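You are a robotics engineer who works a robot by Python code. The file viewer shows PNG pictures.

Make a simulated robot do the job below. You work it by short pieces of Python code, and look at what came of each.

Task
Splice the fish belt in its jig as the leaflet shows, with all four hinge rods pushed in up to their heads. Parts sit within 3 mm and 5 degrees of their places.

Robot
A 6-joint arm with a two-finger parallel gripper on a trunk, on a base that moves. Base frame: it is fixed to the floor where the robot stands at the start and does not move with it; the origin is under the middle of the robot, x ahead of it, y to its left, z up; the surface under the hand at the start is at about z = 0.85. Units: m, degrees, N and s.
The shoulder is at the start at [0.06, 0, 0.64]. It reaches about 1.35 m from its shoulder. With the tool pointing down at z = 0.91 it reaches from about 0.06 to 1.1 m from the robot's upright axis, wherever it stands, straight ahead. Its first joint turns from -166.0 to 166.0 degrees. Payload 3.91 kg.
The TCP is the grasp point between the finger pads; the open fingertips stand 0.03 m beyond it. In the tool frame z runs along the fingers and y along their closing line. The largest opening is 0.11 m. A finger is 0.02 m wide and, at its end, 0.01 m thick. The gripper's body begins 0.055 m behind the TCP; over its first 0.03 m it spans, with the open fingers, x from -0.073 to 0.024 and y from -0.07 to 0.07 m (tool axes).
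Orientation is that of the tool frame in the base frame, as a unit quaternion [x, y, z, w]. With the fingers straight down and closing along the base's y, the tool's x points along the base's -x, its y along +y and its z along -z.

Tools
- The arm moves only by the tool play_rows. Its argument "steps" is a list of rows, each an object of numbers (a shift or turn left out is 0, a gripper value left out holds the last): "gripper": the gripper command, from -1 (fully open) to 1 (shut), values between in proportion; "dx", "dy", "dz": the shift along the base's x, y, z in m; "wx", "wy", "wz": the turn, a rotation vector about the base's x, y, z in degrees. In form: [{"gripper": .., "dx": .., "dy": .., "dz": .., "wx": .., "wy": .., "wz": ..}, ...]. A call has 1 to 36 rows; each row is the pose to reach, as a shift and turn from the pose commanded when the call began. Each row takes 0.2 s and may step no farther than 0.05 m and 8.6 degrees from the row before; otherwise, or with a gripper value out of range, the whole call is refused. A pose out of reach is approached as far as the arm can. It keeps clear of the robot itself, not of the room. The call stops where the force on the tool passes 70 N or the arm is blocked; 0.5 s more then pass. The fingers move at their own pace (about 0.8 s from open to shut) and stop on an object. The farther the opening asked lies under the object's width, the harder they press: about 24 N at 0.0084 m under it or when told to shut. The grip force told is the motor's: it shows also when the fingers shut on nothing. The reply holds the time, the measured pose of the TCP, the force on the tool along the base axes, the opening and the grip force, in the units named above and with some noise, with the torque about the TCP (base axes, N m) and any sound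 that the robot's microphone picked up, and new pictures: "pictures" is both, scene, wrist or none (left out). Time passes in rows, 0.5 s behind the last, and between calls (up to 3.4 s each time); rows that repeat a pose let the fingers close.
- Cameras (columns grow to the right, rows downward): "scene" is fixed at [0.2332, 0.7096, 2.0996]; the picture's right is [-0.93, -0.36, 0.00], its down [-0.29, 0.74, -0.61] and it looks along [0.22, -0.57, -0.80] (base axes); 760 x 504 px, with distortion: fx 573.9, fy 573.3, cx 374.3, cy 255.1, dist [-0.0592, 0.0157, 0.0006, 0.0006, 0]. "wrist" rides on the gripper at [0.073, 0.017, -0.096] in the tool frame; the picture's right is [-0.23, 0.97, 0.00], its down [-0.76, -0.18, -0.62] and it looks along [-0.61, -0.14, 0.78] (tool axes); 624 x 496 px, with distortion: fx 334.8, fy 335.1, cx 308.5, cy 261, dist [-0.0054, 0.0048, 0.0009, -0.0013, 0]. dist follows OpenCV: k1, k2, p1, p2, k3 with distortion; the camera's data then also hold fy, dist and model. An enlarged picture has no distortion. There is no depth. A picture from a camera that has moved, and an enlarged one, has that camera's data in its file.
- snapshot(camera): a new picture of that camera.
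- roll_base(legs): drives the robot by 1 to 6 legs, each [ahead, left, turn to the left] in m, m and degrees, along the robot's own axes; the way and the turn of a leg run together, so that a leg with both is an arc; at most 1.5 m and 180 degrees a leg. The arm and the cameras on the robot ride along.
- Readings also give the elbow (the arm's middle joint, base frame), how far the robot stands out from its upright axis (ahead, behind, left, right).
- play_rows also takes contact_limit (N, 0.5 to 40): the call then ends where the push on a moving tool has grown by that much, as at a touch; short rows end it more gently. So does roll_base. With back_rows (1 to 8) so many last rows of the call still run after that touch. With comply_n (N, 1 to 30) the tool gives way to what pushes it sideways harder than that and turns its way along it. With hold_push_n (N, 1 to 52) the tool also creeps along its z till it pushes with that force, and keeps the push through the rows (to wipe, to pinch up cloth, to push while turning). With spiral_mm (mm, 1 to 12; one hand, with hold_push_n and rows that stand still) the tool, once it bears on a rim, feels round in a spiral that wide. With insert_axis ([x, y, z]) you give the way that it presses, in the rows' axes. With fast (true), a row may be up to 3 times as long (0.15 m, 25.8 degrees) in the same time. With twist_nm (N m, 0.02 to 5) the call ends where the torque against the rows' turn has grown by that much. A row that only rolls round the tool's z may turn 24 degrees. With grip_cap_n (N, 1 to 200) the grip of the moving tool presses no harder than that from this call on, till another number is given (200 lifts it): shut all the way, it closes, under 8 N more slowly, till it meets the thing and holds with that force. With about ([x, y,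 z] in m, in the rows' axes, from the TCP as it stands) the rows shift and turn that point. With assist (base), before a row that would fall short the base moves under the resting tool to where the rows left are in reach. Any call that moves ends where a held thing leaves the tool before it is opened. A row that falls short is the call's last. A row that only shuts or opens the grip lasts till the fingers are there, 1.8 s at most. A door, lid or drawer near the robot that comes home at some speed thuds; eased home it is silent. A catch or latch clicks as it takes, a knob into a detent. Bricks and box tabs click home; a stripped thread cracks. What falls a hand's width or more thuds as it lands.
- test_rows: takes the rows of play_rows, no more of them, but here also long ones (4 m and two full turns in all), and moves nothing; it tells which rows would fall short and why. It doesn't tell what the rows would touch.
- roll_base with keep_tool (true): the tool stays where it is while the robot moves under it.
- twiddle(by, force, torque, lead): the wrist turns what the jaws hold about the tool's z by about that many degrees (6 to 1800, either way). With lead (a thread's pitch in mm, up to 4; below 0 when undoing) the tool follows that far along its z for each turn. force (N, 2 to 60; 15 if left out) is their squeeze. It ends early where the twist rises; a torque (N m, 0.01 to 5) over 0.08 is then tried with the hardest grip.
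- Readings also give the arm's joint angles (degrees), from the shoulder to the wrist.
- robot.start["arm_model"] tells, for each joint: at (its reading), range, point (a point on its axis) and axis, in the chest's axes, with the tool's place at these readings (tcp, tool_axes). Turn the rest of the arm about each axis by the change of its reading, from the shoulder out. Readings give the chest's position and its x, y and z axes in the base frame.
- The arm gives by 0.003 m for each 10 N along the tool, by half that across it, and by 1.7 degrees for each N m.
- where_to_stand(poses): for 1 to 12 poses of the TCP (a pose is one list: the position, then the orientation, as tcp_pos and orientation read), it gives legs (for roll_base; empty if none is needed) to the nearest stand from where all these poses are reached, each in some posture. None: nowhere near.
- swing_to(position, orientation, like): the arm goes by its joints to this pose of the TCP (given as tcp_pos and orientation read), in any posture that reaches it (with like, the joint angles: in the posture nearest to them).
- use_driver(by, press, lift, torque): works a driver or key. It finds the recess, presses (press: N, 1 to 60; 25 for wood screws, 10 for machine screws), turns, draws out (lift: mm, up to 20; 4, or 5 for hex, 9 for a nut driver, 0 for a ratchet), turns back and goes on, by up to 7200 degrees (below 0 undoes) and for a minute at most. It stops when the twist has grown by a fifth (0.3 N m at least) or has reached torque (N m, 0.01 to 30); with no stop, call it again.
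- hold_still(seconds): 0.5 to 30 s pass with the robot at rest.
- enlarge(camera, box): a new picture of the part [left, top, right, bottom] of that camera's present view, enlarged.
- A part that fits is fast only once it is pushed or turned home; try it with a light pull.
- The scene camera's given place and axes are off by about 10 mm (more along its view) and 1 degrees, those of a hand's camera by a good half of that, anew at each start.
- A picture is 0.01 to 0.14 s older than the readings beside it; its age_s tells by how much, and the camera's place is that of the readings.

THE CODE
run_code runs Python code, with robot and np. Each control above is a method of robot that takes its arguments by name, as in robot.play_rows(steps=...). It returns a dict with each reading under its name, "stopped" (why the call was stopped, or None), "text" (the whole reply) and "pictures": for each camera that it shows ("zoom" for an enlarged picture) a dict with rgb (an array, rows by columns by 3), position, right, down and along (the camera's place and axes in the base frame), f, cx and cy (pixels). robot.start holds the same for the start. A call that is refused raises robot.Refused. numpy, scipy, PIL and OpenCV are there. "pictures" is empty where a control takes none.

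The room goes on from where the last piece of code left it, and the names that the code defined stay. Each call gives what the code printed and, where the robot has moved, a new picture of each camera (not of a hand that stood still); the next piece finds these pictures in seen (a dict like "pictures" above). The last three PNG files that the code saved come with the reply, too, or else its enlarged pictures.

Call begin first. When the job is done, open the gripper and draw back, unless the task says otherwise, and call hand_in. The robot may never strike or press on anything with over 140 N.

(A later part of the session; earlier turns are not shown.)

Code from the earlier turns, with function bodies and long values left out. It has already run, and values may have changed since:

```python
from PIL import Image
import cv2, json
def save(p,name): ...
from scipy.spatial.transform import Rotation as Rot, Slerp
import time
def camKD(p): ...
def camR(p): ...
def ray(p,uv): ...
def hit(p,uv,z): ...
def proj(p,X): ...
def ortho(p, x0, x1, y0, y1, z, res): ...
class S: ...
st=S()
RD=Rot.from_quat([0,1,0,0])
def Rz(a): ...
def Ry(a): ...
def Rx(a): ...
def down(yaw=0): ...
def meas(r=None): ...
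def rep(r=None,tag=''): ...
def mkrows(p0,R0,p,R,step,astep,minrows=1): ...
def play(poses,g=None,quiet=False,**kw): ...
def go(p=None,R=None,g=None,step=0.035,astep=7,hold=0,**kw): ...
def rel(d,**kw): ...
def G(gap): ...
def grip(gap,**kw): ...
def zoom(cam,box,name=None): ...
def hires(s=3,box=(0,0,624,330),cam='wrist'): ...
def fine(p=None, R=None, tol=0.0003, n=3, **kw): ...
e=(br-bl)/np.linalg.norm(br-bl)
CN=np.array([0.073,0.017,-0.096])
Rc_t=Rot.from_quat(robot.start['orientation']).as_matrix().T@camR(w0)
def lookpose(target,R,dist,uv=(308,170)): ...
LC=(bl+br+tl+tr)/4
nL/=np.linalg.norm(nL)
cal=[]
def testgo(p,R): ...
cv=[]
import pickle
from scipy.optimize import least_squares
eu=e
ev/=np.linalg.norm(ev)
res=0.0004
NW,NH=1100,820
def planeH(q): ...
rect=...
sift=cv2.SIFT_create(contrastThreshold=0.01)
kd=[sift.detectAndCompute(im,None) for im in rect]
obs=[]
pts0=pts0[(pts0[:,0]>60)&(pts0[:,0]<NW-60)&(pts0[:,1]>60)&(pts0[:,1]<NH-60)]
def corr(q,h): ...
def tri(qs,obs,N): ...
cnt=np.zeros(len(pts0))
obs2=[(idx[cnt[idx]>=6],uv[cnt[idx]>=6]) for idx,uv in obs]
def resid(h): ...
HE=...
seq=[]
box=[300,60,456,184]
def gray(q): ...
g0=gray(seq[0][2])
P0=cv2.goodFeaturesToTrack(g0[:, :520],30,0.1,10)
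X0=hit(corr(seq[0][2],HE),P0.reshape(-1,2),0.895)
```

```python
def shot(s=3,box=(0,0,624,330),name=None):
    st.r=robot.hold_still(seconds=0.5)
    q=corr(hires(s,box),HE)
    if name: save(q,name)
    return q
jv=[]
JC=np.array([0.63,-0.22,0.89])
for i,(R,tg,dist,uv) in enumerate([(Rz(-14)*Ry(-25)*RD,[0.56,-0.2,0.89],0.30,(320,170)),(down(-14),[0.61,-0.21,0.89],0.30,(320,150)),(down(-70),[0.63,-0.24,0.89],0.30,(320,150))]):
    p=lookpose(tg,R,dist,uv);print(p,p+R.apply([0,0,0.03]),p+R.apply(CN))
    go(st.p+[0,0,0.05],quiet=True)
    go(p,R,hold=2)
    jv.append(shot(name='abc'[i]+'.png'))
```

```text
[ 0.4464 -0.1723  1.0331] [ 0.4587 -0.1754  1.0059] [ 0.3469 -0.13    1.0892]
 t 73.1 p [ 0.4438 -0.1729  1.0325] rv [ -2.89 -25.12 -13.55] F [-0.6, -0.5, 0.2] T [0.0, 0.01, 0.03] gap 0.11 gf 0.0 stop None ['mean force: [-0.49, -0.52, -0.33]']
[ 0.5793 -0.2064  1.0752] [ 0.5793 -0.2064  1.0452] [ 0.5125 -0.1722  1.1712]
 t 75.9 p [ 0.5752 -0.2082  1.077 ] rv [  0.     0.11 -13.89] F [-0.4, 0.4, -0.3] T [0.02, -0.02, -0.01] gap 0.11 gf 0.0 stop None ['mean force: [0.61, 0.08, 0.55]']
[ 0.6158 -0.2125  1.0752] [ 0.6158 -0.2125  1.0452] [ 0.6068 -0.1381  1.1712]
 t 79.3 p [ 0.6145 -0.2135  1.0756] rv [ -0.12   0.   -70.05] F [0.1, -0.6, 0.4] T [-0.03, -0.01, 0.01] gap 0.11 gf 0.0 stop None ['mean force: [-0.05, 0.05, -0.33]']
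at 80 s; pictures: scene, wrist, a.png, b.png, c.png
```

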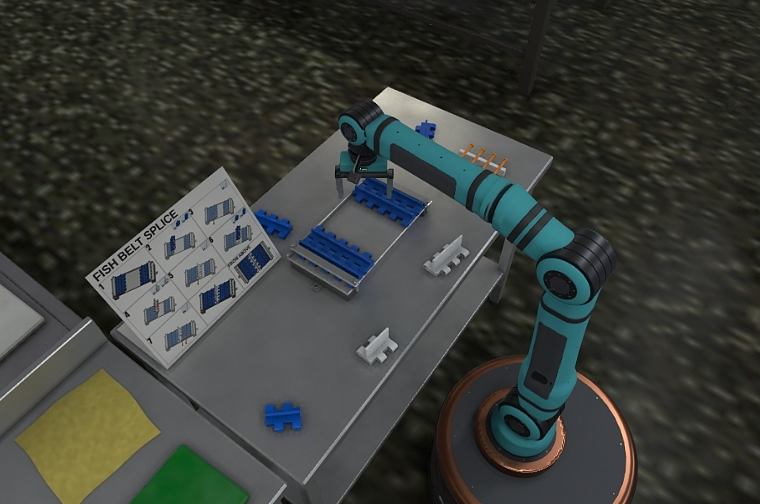

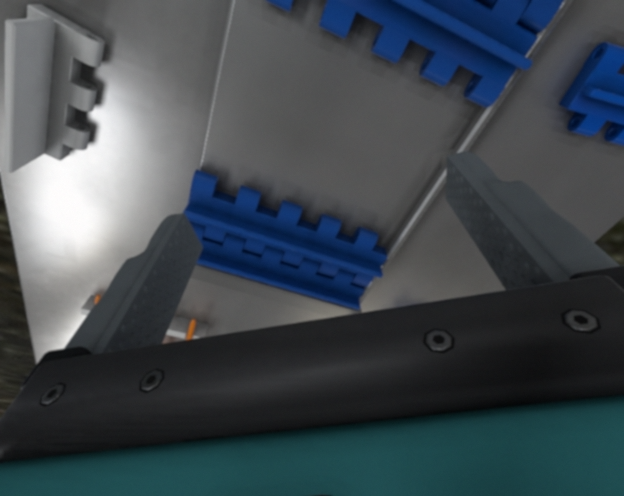

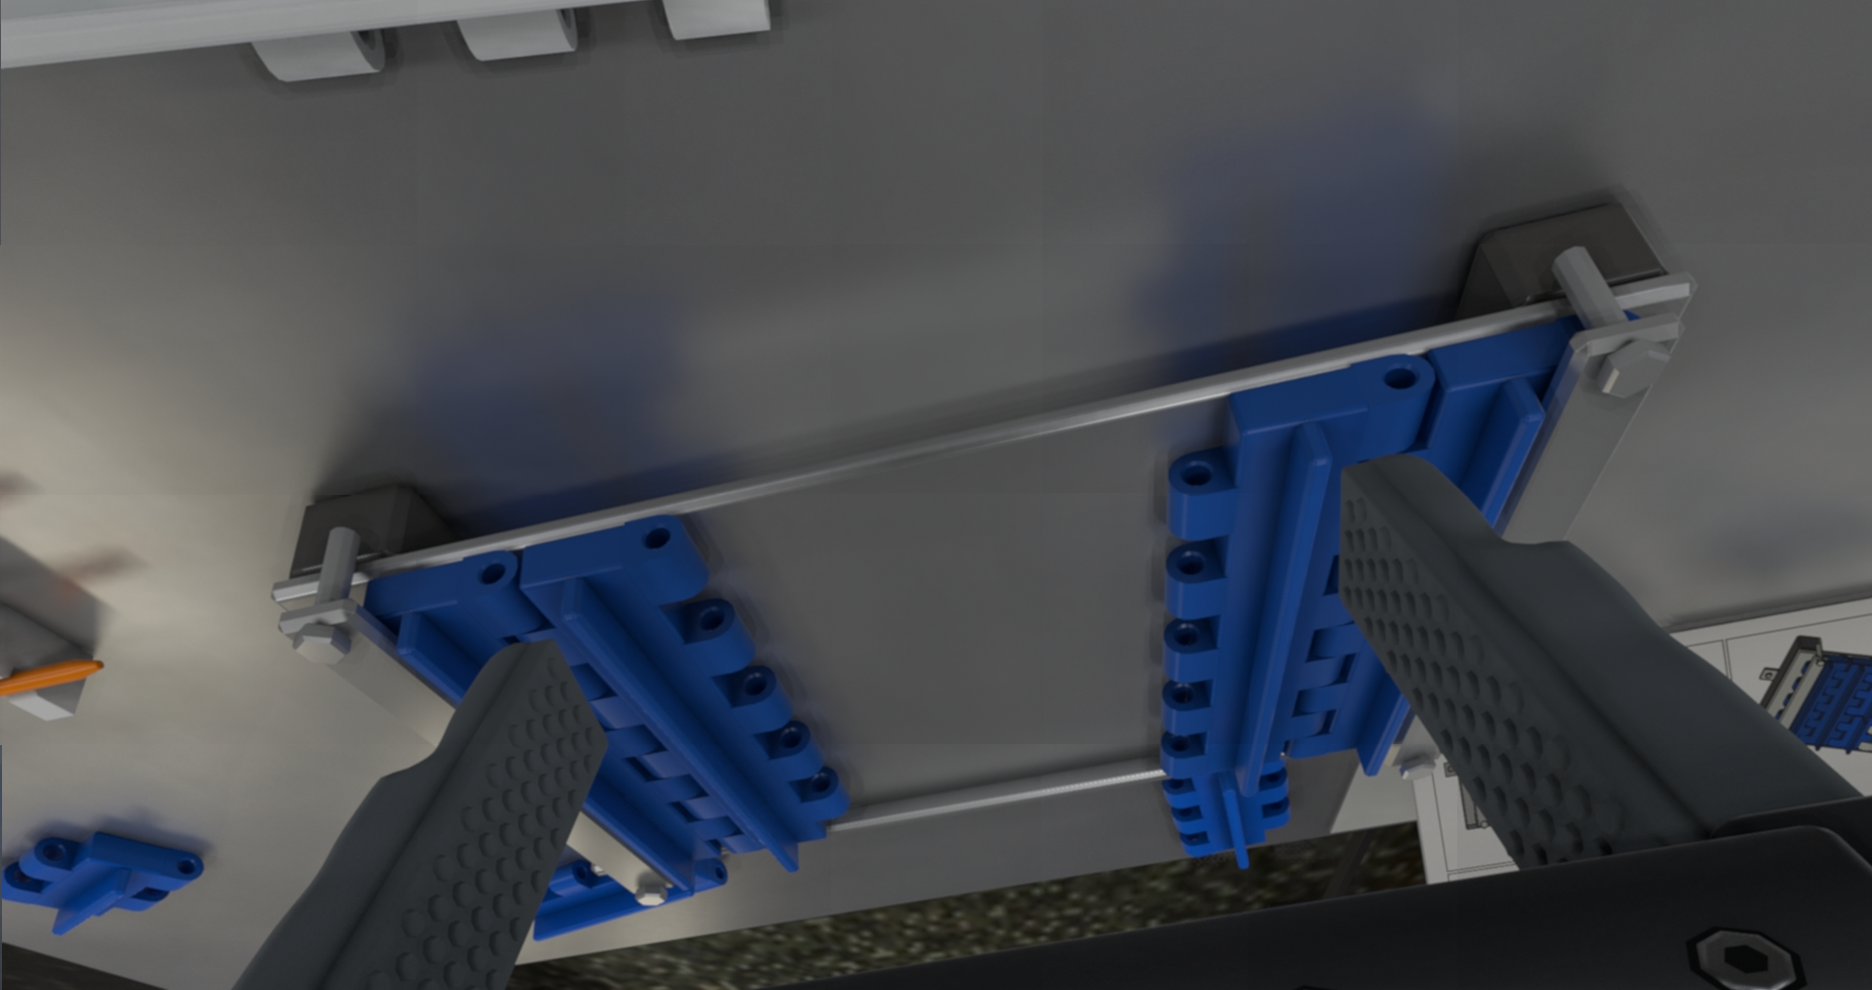

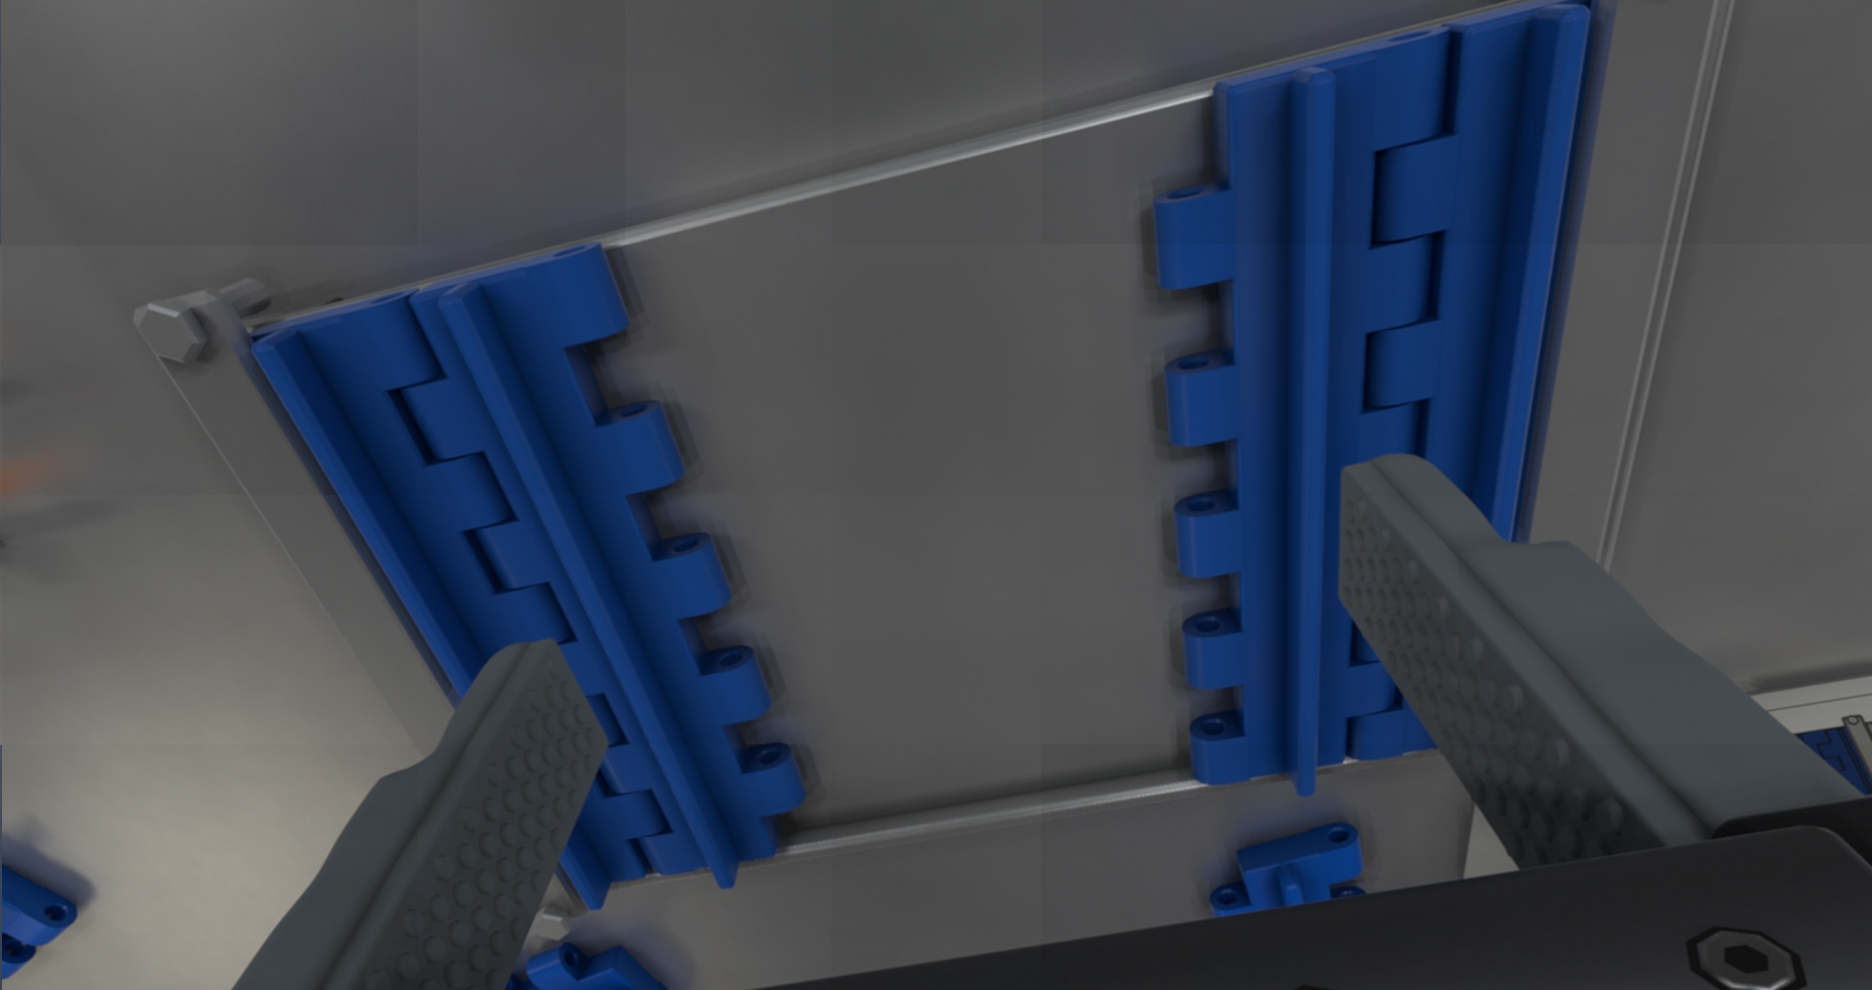

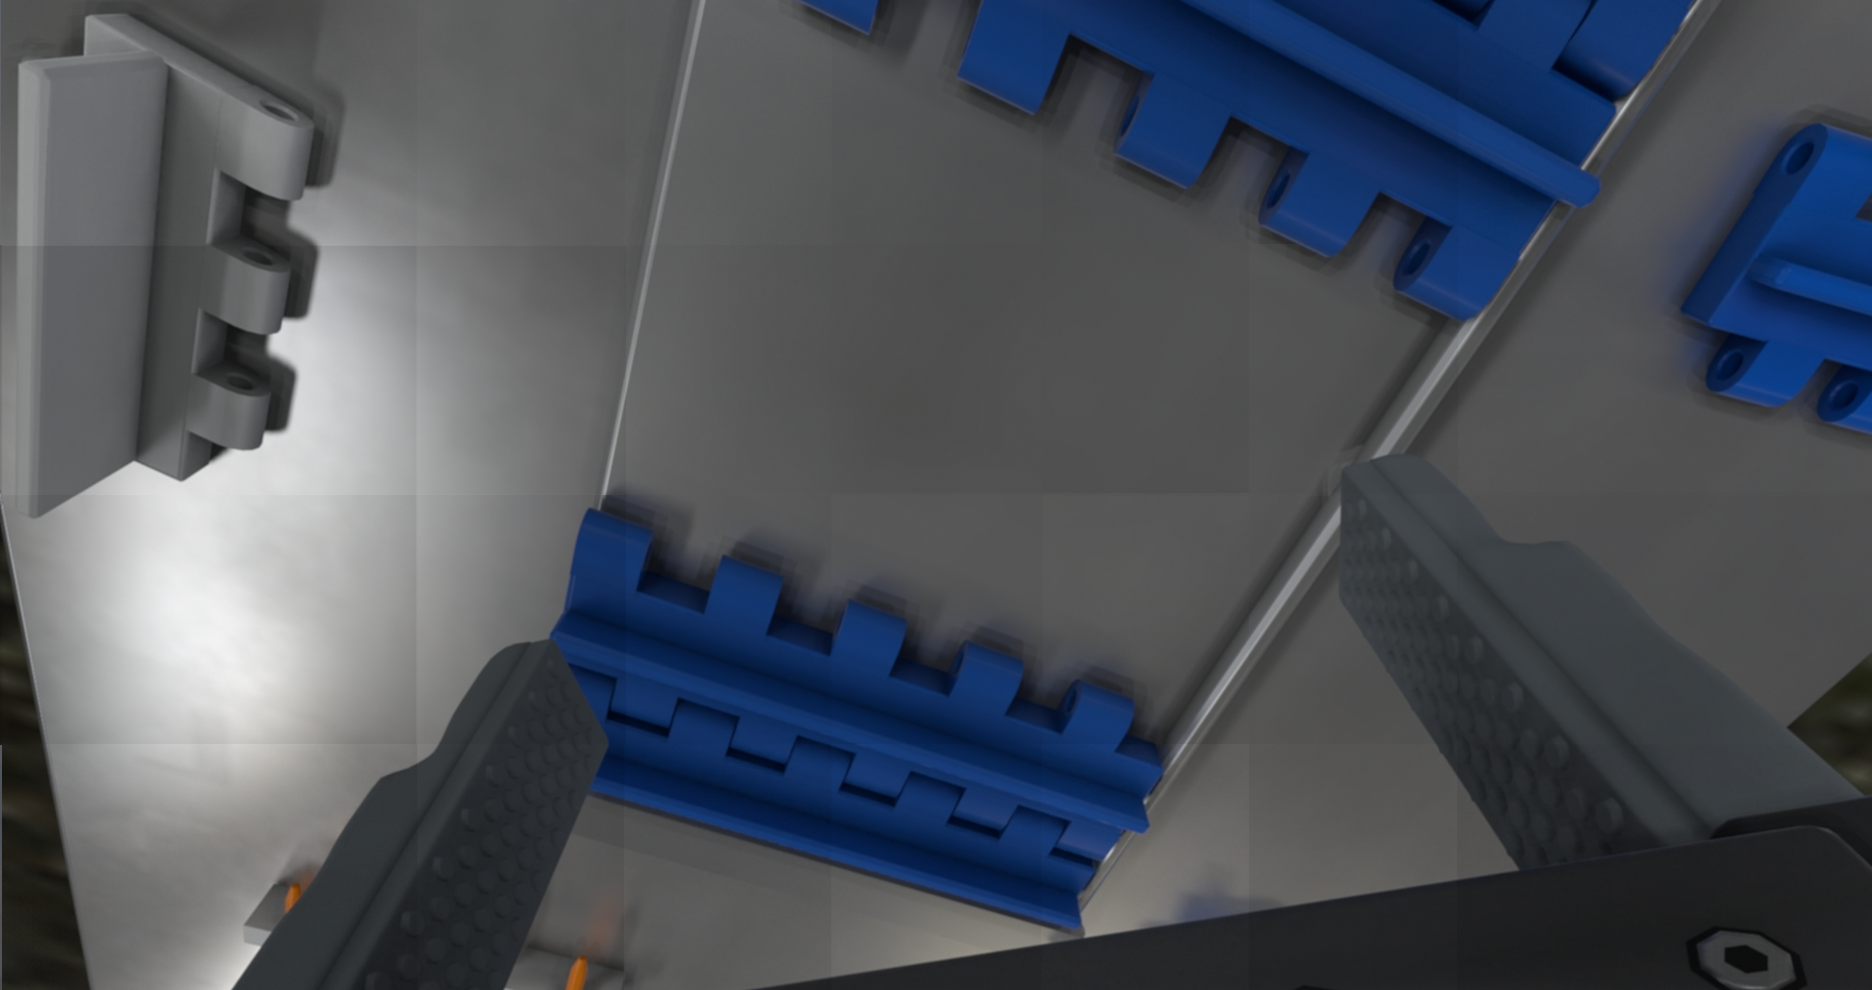

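```python
def tri2(qs,uvs):
    n=len(uvs[0]);return tri(qs,[(np.arange(n),np.array(u,float)) for u in uvs],n)
a=[(1196,476),(1190,565),(1185,636),(1182,695),(1179,743),(656,538),(711,617),(756,683),(791,738),(821,782),(1400,378),(1318,460),(1247,793),(1240,432),(1232,398),(1366,408)]
b=[(1184,193),(1193,364),(1201,505),(1208,624),(1214,726),(575,252),(635,411),(683,545),(729,659),(767,757),(1411,37),(1315,80),(1306,793),(1226,93),(1215,83),(1375,60)]
X=tri2(jv[:2],[a,b]);print(X)
print(proj(jv[0],X)-a)
u=(X[4]-X[0]+X[9]-X[5]);print(np.degrees(np.arctan2(u[1],u[0])),np.linalg.norm(u)/8)
yaw=np.degrees(np.arctan2(u[1],u[0]))
print((Rz(-yaw).apply(X-X[5])*1000).round(1))
Image.fromarray(np.clip(jv[0]['rgb'][300:620,1120:1520]*2.,0,255).astype(np.uint8)).resize((1200,960),Image.BICUBIC).save('a.png')
```

```text
[[ 0.5743 -0.1395  0.9014]
 [ 0.6135 -0.1497  0.9005]
 [ 0.6525 -0.1598  0.8999]
 [ 0.6909 -0.1698  0.9002]
 [ 0.7299 -0.1797  0.8996]
 [ 0.5177 -0.2796  0.9013]
 [ 0.5565 -0.2902  0.8999]
 [ 0.5952 -0.3006  0.9001]
 [ 0.6342 -0.3108  0.9002]
 [ 0.6736 -0.3213  0.8993]
 [ 0.5682 -0.0854  0.9005]
 [ 0.5627 -0.1106  0.9205]
 [ 0.7551 -0.1603  0.9184]
 [ 0.5587 -0.1257  0.9063]
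 [ 0.5575 -0.1252  0.8954]
 [ 0.5676 -0.0951  0.9062]]
[[-0.1927  0.0247]
 [ 0.1244 -0.0135]
 [ 0.7527 -0.0702]
 [ 0.8659 -0.0709]
 [ 1.1733 -0.085 ]
 [ 2.784  -0.9413]
 [ 0.9314 -0.3259]
 [-1.4398  0.5215]
 [-0.4615  0.1647]
 [-0.8923  0.3178]
 [ 0.8765 -0.0744]
 [-1.5452  0.1365]
 [ 0.9993 -0.0127]
 [-0.2054  0.0252]
 [-0.859   0.1176]
 [ 1.0535 -0.0881]]
-14.741989247209085 0.04026753067329381
[[ 19.1 149.8   0. ]
 [ 59.7 150.   -0.8]
 [ 99.9 150.1  -1.4]
 [139.6 150.3  -1.2]
 [179.8 150.5  -1.8]
 [  0.    0.    0. ]
 [ 40.3  -0.4  -1.4]
 [ 80.3  -0.6  -1.2]
 [120.6  -0.5  -1.2]
 [161.4  -0.7  -2. ]
 [ -0.6 200.7  -0.8]
 [  0.6 174.8  19.2]
 [199.2 175.8  17.1]
 [  0.5 159.2   5. ]
 [ -0.8 159.4  -5.9]
 [  1.4 191.1   4.9]]
at 80 s; pictures: a.png
```

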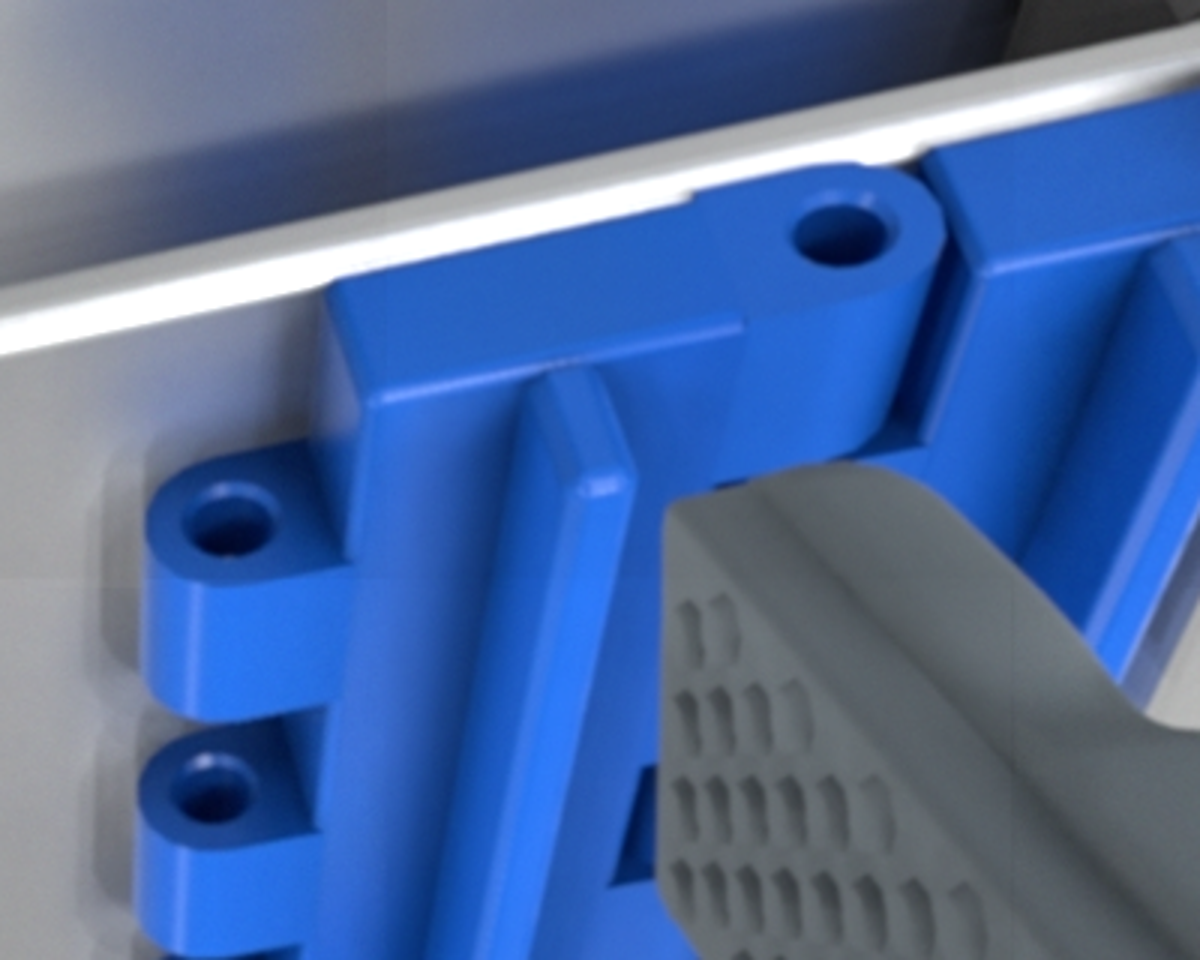

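```python
src=r'''
from scipy.ndimage import map_coordinates
DIM=dict(R=0.007,b=0.017,c=0.0004,t=0.003,hb=0.020,hw=0.047,ce=0.0004,cr=0.0004,rr=0.001,P=0.05,cell=0.02)
def Tm(p,R):
    T=np.eye(4);T[:3,:3]=R.as_matrix() if isinstance(R,Rot) else R;T[:3,3]=p;return T
def TR(T): return Rot.from_matrix(T[:3,:3])
def tp(T,X): return np.asarray(X,float)@T[:3,:3].T+T[:3,3]
def dT(x): return Tm(x[:3],Rot.from_rotvec(x[3:6]))
inv=np.linalg.inv
def camT(q): return Tm(q['position'],Rot.from_matrix(camR(q)))
def show(T): return f"{(T[:3,3]*1000).round(2)} mm, rpy {TR(T).as_euler('xyz',degrees=True).round(2)}"
def boxedges(lo,hi,r,ds,skip=()):
    # rows: P(3) tangent(3) n1(3) n2(3) r
    out=[];lo=np.array(lo);hi=np.array(hi)
    for ax in range(3):
        a,b=[i for i in range(3) if i!=ax]
        for sa in(-1,1):
            for sb in(-1,1):
                n=max(2,int(round(round(hi[ax]-lo[ax],2)/ds)))
                P=np.zeros((n,3));P[:,ax]=lo[ax]+(hi[ax]-lo[ax])*(np.linspace(0.0015,hi[ax]-lo[ax]-0.0015,n)/(hi[ax]-lo[ax]))
                P[:,a]=(hi[a]-r if sa>0 else lo[a]+r);P[:,b]=(hi[b]-r if sb>0 else lo[b]+r)
                E=np.eye(3);out.append(np.c_[P,np.tile(np.r_[E[ax],sa*E[a],sb*E[b],r],(n,1))])
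    return np.vstack(out)
def module(n,white=False,D=None,ds=0.0025):
    D=D or DIM;R=D['R'];b=D['b'];L=n*D['cell'];c=D['c'];h=D['hw'] if white else D['hb'];hp=D['P']/2
    boxes=[([-L+D['ce'],-b,-R],[L-D['ce'],b,R]),([-L+D['cr'],-D['t'],0],[L-D['cr'],D['t'],h])]
    ed=[boxedges(*boxes[0],D['rr'],ds),boxedges(*boxes[1],D['rr'],ds)]
    cyl=[]
    for k in range(2*n):
        s=1 if k%2==0 else -1
        u0=-L+k*D['cell']+c;u1=u0+D['cell']-2*c
        boxes.append(([u0,min(s*(b-.002),s*hp),-R],[u1,max(s*(b-.002),s*hp),R]));cyl.append((u0,u1,s*hp,0,R))
        us=np.linspace(u0+.0015,u1-.0015,7)
        for sz in(-1,1):
            ed.append(np.array([[u,s*hp,0,1,0,0,0,s,0,0,0,sz,R] for u in us]))
        for u,su in((u0,-1),(u1,1)):
            for a in np.radians(np.linspace(-80,80,9)):
                ed.append(np.array([[u,s*(hp+R*np.cos(a)),R*np.sin(a),0,-s*np.sin(a),np.cos(a),su,0,0,0,s*np.cos(a),np.sin(a),0]]))
            for v in (b+.002,b+.0045,b+.007):
                for sz in(-1,1): ed.append(np.array([[u,s*v,sz*R,0,1,0,su,0,0,0,0,sz,0]]))
    return dict(ed=np.vstack(ed),boxes=boxes,cyl=cyl,white=white,n=n)
def cast(o,d,objs,sh=0.0):
    # nearest hit parameter t along o+t*d
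    best=np.full(len(d),np.inf)
    for m,T in objs:
        Ti=inv(T);oo=tp(Ti,o);dd=d@Ti[:3,:3].T;dd=np.where(abs(dd)<1e-12,1e-12,dd)
        for lo,hi in m['boxes']:
            t1=(np.array(lo)+sh-oo)/dd;t2=(np.array(hi)-sh-oo)/dd
            tn=np.minimum(t1,t2).max(1);tf=np.maximum(t1,t2).min(1)
            best=np.where((tn<tf)&(tn>0),np.minimum(best,tn),best)
        for u0,u1,v,w,R in m.get('cyl',[]):
            oy,oz=oo[1]-v,oo[2]-w;A=dd[:,1]**2+dd[:,2]**2;B=oy*dd[:,1]+oz*dd[:,2];C=oy*oy+oz*oz-(R-sh)**2
            di=B*B-A*C;sq=np.sqrt(np.maximum(di,0));ta=(-B-sq)/A;tb=(-B+sq)/A
            t1=(u0+sh-oo[0])/dd[:,0];t2=(u1-sh-oo[0])/dd[:,0]
            tn=np.maximum(ta,np.minimum(t1,t2));tf=np.minimum(tb,np.maximum(t1,t2))
            best=np.where((di>0)&(tn<tf)&(tn>0),np.minimum(best,tn),best)
    return best
def silpts(m,T,o):
    E=m['ed'];oo=tp(inv(T),o);P=E[:,:3];t=E[:,3:6];n1=E[:,6:9];n2=E[:,9:12];r=E[:,12]
    v=P-oo;vp=v-t*(v*t).sum(1)[:,None];dist=np.linalg.norm(vp,axis=1);vp/=dist[:,None]
    n=np.cross(t,vp);n*=np.where((n*(n1+n2)).sum(1)<0,-1,1)[:,None]
    k=(r/dist)[:,None];n=n*np.sqrt(1-k*k)-vp*k
    ok=((n*n1).sum(1)>-1e-6)&((n*n2).sum(1)>-1e-6)
    return P+n*r[:,None],n,ok
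TC=Tm(CN,Rot.from_matrix(Rc_t))@dT(HE)   # camera in the tool frame
def toolT(q): return camT(q)@inv(TC)
def gripmodel(gap):
    g=gap/2;B=[]
    for s in(-1,1):
        for (xx,y1,z0,z1) in((0.012,0.013,0.0,0.032),(0.014,0.024,-0.06,0.008)):
            B.append(([-xx,min(s*(g-.001),s*(g+y1)),z0],[xx,max(s*(g-.001),s*(g+y1)),z1]))
    B.append(([-0.08,-0.09,-0.09],[0.02,0.09,-0.052]))
    return dict(boxes=B)
def pin(q,X):
    Xc=(X-q['position'])@camR(q);return Xc[:,:2]/Xc[:,2:]*q['f']+[q['cx'],q['cy']]
def chan(q,kind):
    key='ch_'+kind
    if key not in q:
        im=cv2.GaussianBlur(q['rgb'].astype(np.float32),(0,0),0.8)
        if kind=='blue': q[key]=(im[...,2]-im[...,0])
        elif kind=='orange': q[key]=(im[...,0]-im[...,2])
        else: q[key]=im.mean(2)
    return q[key]
def match(q,m,T,objs,occ,rng,inner=False):
    o=np.array(q['position']);Pl,nl,ok=silpts(m,T,o);idx=np.where(ok)[0]
    P=tp(T,Pl[idx]);n=nl[idx]@T[:3,:3].T;t=m['ed'][idx,3:6]@T[:3,:3].T
    al=objs+occ
    vis=cast(o,P+n*0.0006-o,al)>0.995
    free=np.isinf(cast(o,P+n*0.0007-o,objs))&np.isinf(cast(o,P+n*0.0018-o,objs))
    for sg in(-1,1): vis&=cast(o,P+sg*n*0.002-o,occ)>1
    if not inner: vis&=free
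    vis&=((P-o)@q['along'])>0.03
    uv=pin(q,P);tt=pin(q,P+t*1e-4)-uv;tt/=np.linalg.norm(tt,axis=1)[:,None]+1e-12
    nn=np.c_[-tt[:,1],tt[:,0]];nn*=np.sign(((pin(q,P+n*1e-4)-uv)*nn).sum(1))[:,None]
    H,W=q['rgb'].shape[:2];mg=6
    vis&=(uv[:,0]>mg)&(uv[:,0]<W-mg)&(uv[:,1]>mg)&(uv[:,1]<H-mg)
    idx,uv,nn,tt,P=idx[vis],uv[vis],nn[vis],tt[vis],P[vis]
    if not len(idx): return idx,uv,nn,np.zeros(0)
    kind=m.get('kind') or ('gray' if m['white'] else 'blue')
    ch=chan(q,kind);rp=int(np.ceil(rng*q['f']/np.median((P-o)@q['along'])))+2
    ss=np.arange(-rp,rp+.1,0.5);pr=0
    for a in(-1.5,0,1.5):
        xy=uv[:,None]+nn[:,None]*ss[None,:,None]+tt[:,None]*a
        pr=pr+map_coordinates(ch,[xy[...,1],xy[...,0]],order=1,mode='nearest')/3
    g=np.zeros_like(pr);g[:,2:-2]=(pr[:,:-4]-pr[:,4:])/2
    if kind=='gray': g=abs(g)
    j=(g*np.exp(-0.5*(ss/rp)**2)).argmax(1);ii=np.arange(len(j));j=np.clip(j,1,len(ss)-2)
    g0,g1,g2=g[ii,j-1],g[ii,j],g[ii,j+1];den=g0-2*g1+g2
    s_=ss[j]+0.5*np.clip(np.where(den<-1e-6,0.5*(g0-g2)/np.where(den<-1e-6,den,-1),0),-1,1)
    good=(g1>(1.5 if kind=='gray' else 2.5))&(j>2)&(j<len(ss)-3)
    return idx[good],(uv+nn*s_[:,None])[good],nn[good],np.minimum(g1[good]/6,1)
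def fit(qs,build,x0,sig,rngs=(0.004,0.002,0.001,0.0007),inner=False,verbose=True):
    # build(x,i) -> (objs to fit, other objects of the same colour, occluders) for view i
    x=np.array(x0,float);sig=np.array(sig,float)
    for rng in rngs:
        M=[]
        for i,q in enumerate(qs):
            ob,oth,occ=build(x,i)
            if 'gap' in q: occ=occ+[(gripmodel(q['gap']),toolT(q))]
            M.append([match(q,m,T,ob+oth,occ,rng,inner) for m,T in ob])
        def f(y):
            xx=x0+y*sig;out=[]
            for i,q in enumerate(qs):
                for (m,T),(idx,uv,nn,w) in zip(build(xx,i)[0],M[i]):
                    if len(idx):
                        Pl,_,_=silpts(m,T,np.array(q['position']));out.append(((pin(q,tp(T,Pl[idx]))-uv)*nn).sum(1)*w)
            return np.concatenate(out)
        fs=max(0.7,rng*600)
        def ff(y):
            r=f(y);return np.r_[np.sign(r)*fs*np.sqrt(np.log1p((r/fs)**2)),y*1.5]
        so=least_squares(ff,(x-x0)/sig,diff_step=None,max_nfev=15);x=x0+so.x*sig
    r=f(so.x);sd=np.sqrt(np.diag(inv(so.jac.T@so.jac)))*sig
    if verbose: print('fit n',len(r),'med px',np.median(abs(r)).round(2),'inl',(abs(r)<1.5).mean().round(2))
    fit.M=M;fit.sd=sd
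    return x
def overlay(q,objs,name=None,occ=[],gain=1.7,crop=None,sc=1):
    im=np.clip(q['rgb']*gain,0,255).astype(np.uint8).copy();o=np.array(q['position'])
    if sc!=1: im=cv2.resize(im,None,fx=sc,fy=sc,interpolation=cv2.INTER_CUBIC)
    if 'gap' in q: occ=occ+[(gripmodel(q['gap']),toolT(q))]
    for m,T in objs:
        Pl,nl,ok=silpts(m,T,o);P=tp(T,Pl[ok]);n=nl[ok]@T[:3,:3].T
        v=(cast(o,P+n*0.0006-o,objs+occ)>0.995)&((P-o)@q['along']>0.02)
        for u in (pin(q,P[v])+.5)*sc-.5:
            if abs(u).max()<1e4: cv2.circle(im,(int(u[0]*16),int(u[1]*16)),22,(255,40,0) if m['white'] else (255,255,0),-1,cv2.LINE_AA,4)
    if crop: im=im[crop[1]:crop[3],crop[0]:crop[2]]
    if name: Image.fromarray(im).save(name)
    return im
'''
open('lib.py','w').write(src);exec(src)
for q in jv: q['gap']=0.11
def shot(s=3,box=(0,0,624,330),name=None,settle=True):
    if settle: st.r=robot.hold_still(seconds=0.5)
    q=corr(hires(s,box),HE);q['gap']=st.r['finger_gap']
    if name: save(q,name)
    return q
# jig frame: origin = middle of the gap at hinge height
TJ=Tm(X[5]+Rz(yaw).apply([0.0995,0.075,-0.001]),Rz(yaw))
def sh(u=0,v=0,w=0): return Tm([u,v,w],np.eye(3))
bars=dict(boxes=[([-0.125,s*0.172-0.016,-0.01],[0.125,s*0.172+0.016,0.02]) for s in(-1,1)])
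def jigobjs(T,D=None):
    m=module(5,D=D);P=(D or DIM)['P']
    return [(m,T@sh(0,v*P)) for v in(-2,2,-3,3)]
keys=['R','b','c','t','hb','ce','cr','P','cell']
def build(x,i):
    D=dict(DIM);D.update({k:DIM[k]+x[18+j] for j,k in enumerate(keys)})
    T=TJ@dT(x[6*i:6*i+6]);return jigobjs(T,D),[],[(bars,T)]
t=time.time()
x=fit(jv,build,np.zeros(18+len(keys)),([0.003]*3+[0.01]*3)*3+[0.001]*7+[1e-6,1e-6])
print(time.time()-t)
for i in range(3): print(show(TJ@dT(x[6*i:6*i+6])))
print({k:round((DIM[k]+x[18+j])*1000,2) for j,k in enumerate(keys)})
for i in range(2): overlay(jv[i],build(x,i)[0],'ab'[i]+'.png')
```

```text
fit n 995 med px 0.52 inl 0.91
22.232794523239136
[ 632.38 -232.31  900.68] mm, rpy [ -0.27   0.09 -14.62]
[ 632.54 -232.17  901.2 ] mm, rpy [ -0.15   0.01 -14.59]
[ 632.71 -232.46  901.72] mm, rpy [  0.02   0.03 -14.73]
{'R': np.float64(7.5), 'b': np.float64(16.29), 'c': np.float64(0.34), 't': np.float64(2.91), 'hb': np.float64(20.22), 'ce': np.float64(0.32), 'cr': np.float64(0.44), 'P': np.float64(50.0), 'cell': np.float64(20.0)}
at 80 s; pictures: a.png, b.png
```

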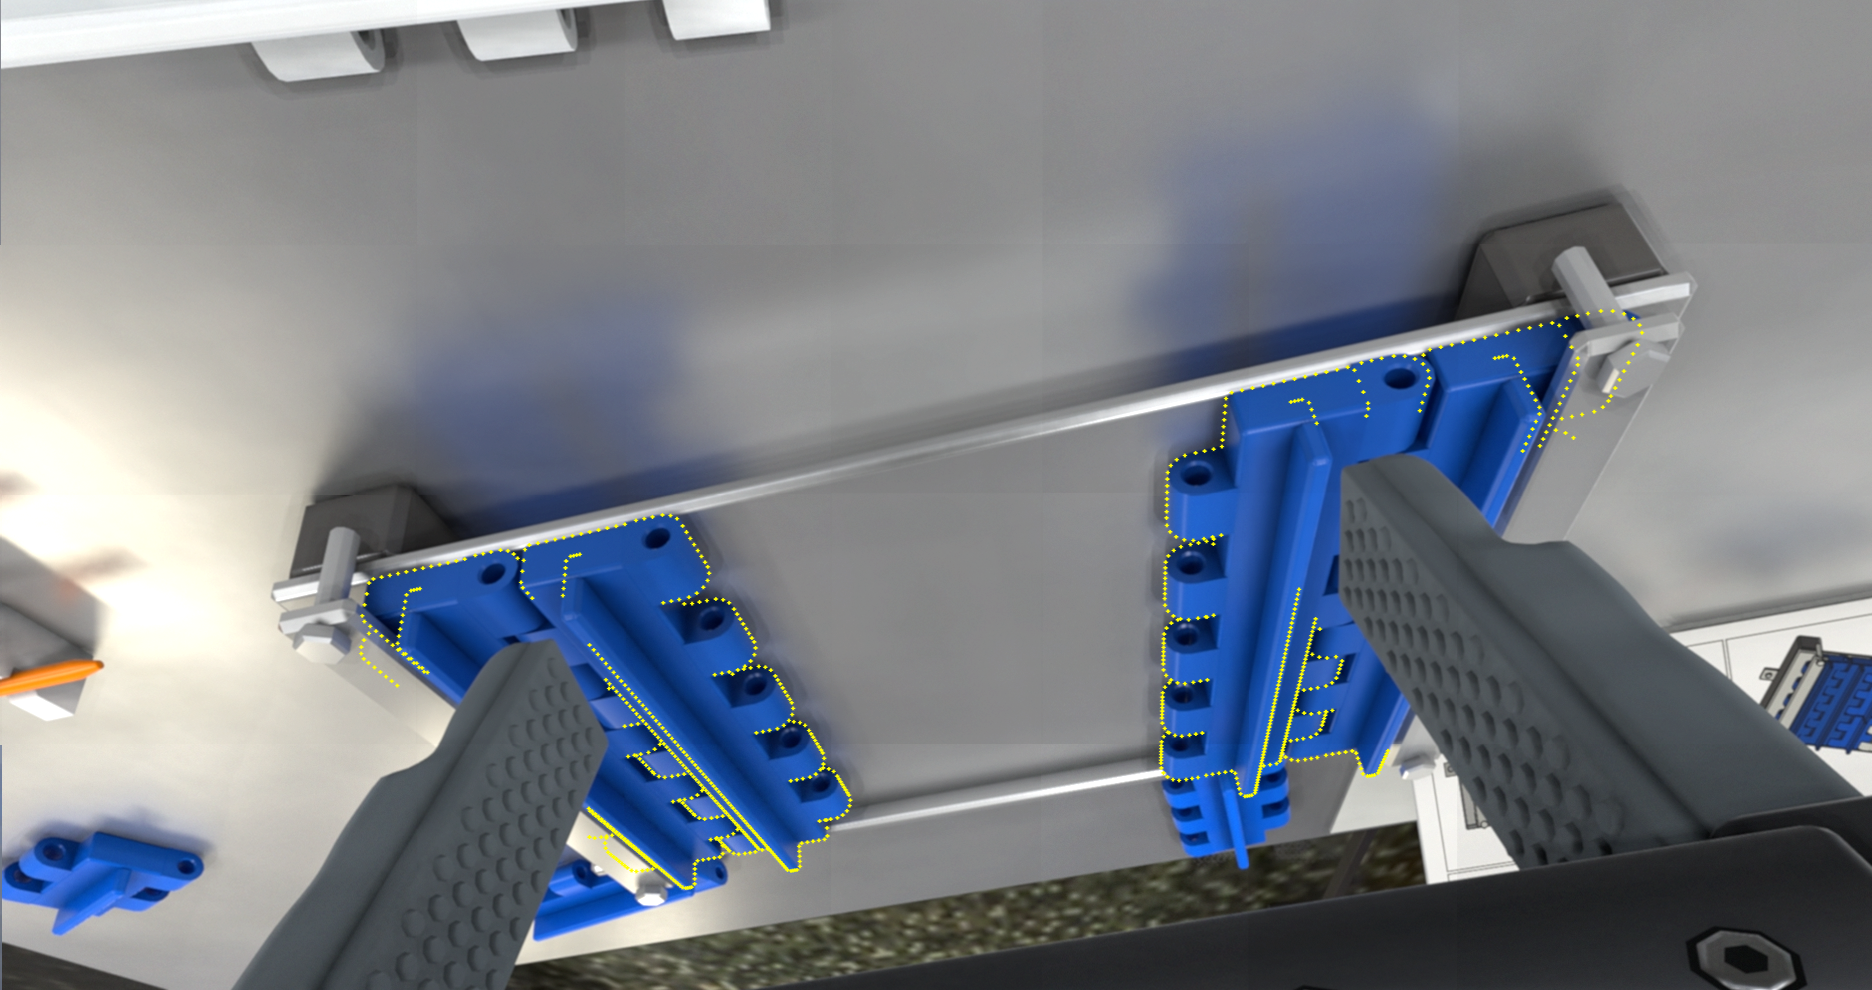

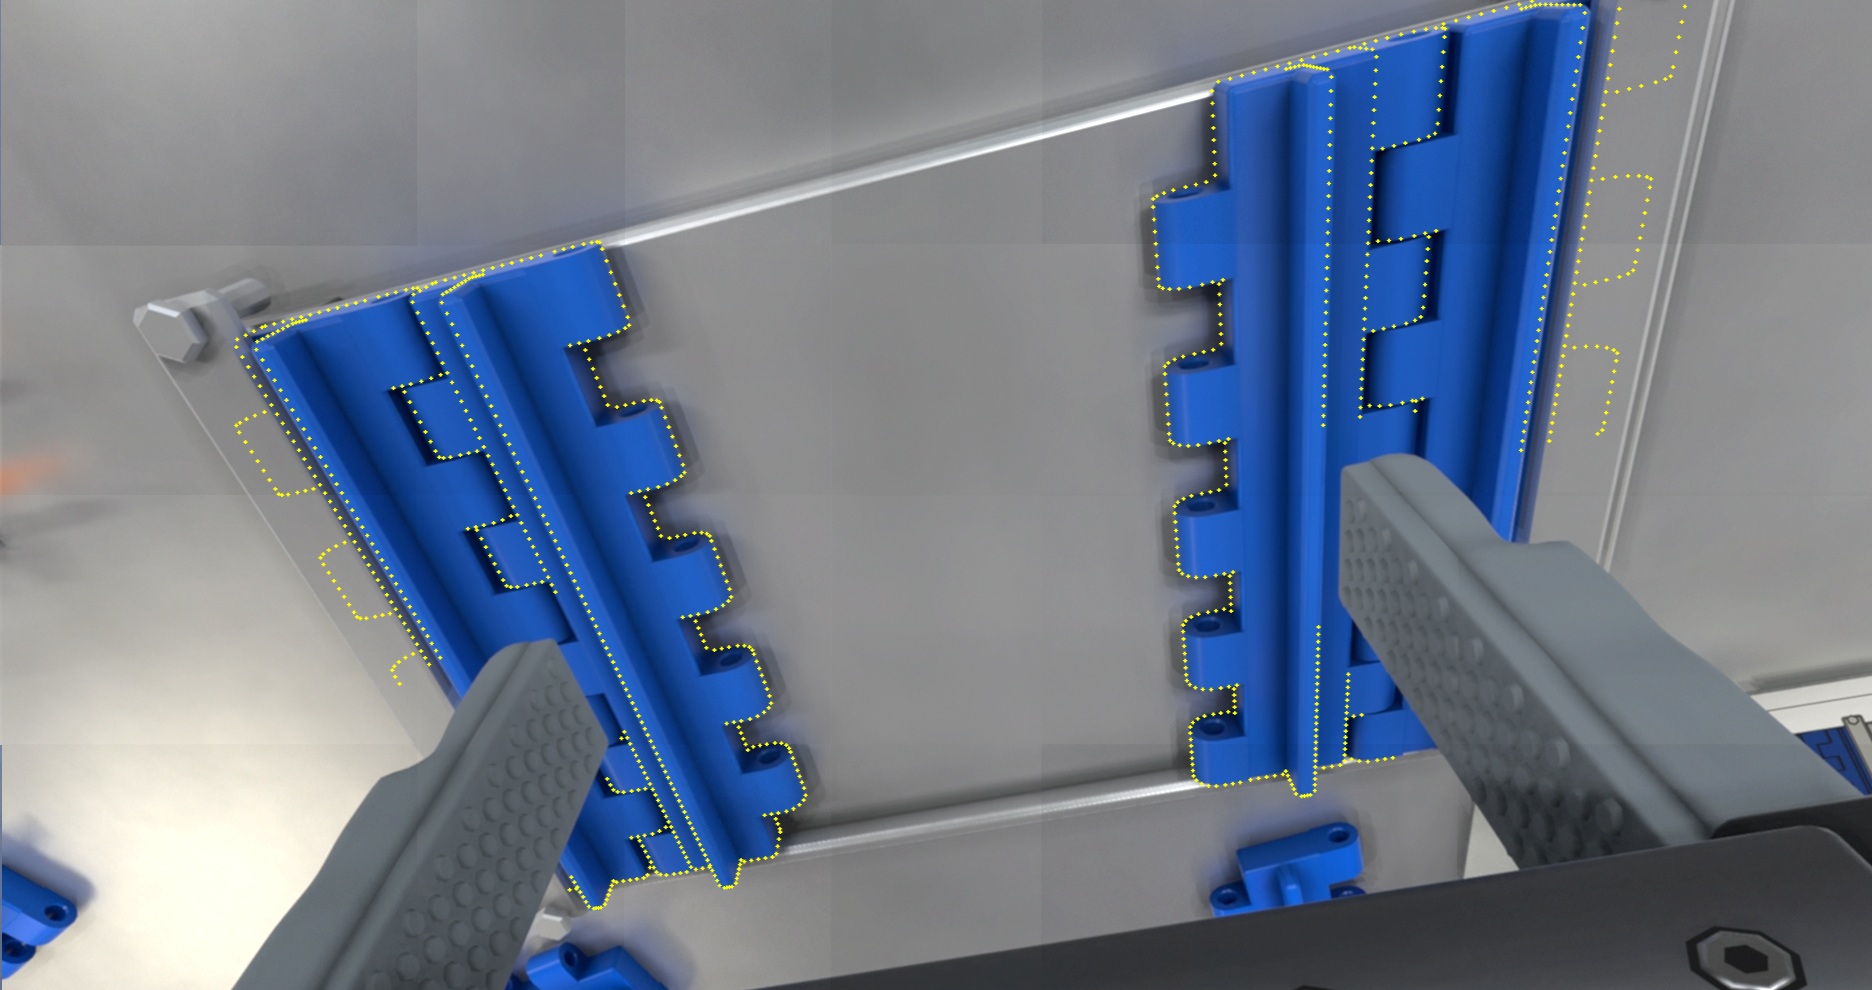

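```python
DIM.update(R=0.0075,b=0.0163,c=0.00035,t=0.0029,hb=0.0202,ce=0.00035,cr=0.0005)
TJ=Tm([0.63254,-0.23231,0.9012],Rz(-14.65))
# refine the scene camera too, from the leaflet and the jig later
go([0.68,-0.24,1.10],down(-14),quiet=True)
go([0.76,-0.24,1.08],down(-5),hold=2)
q=shot(name='a.png');v_b4=[q]
z=zoom('scene',[200,110,380,260],'b.png')
```

```text
t 83.1 p [ 0.7596 -0.2421  1.0808] rv [ 0.34 -0.11 -5.27] F [0.2, -0.5, -0.6] T [-0.01, 0.02, -0.03] gap 0.11 gf 0.0 stop None ['mean force: [1.32, 0.03, 0.52]']
at 84 s; pictures: scene, wrist, a.png, b.png
```

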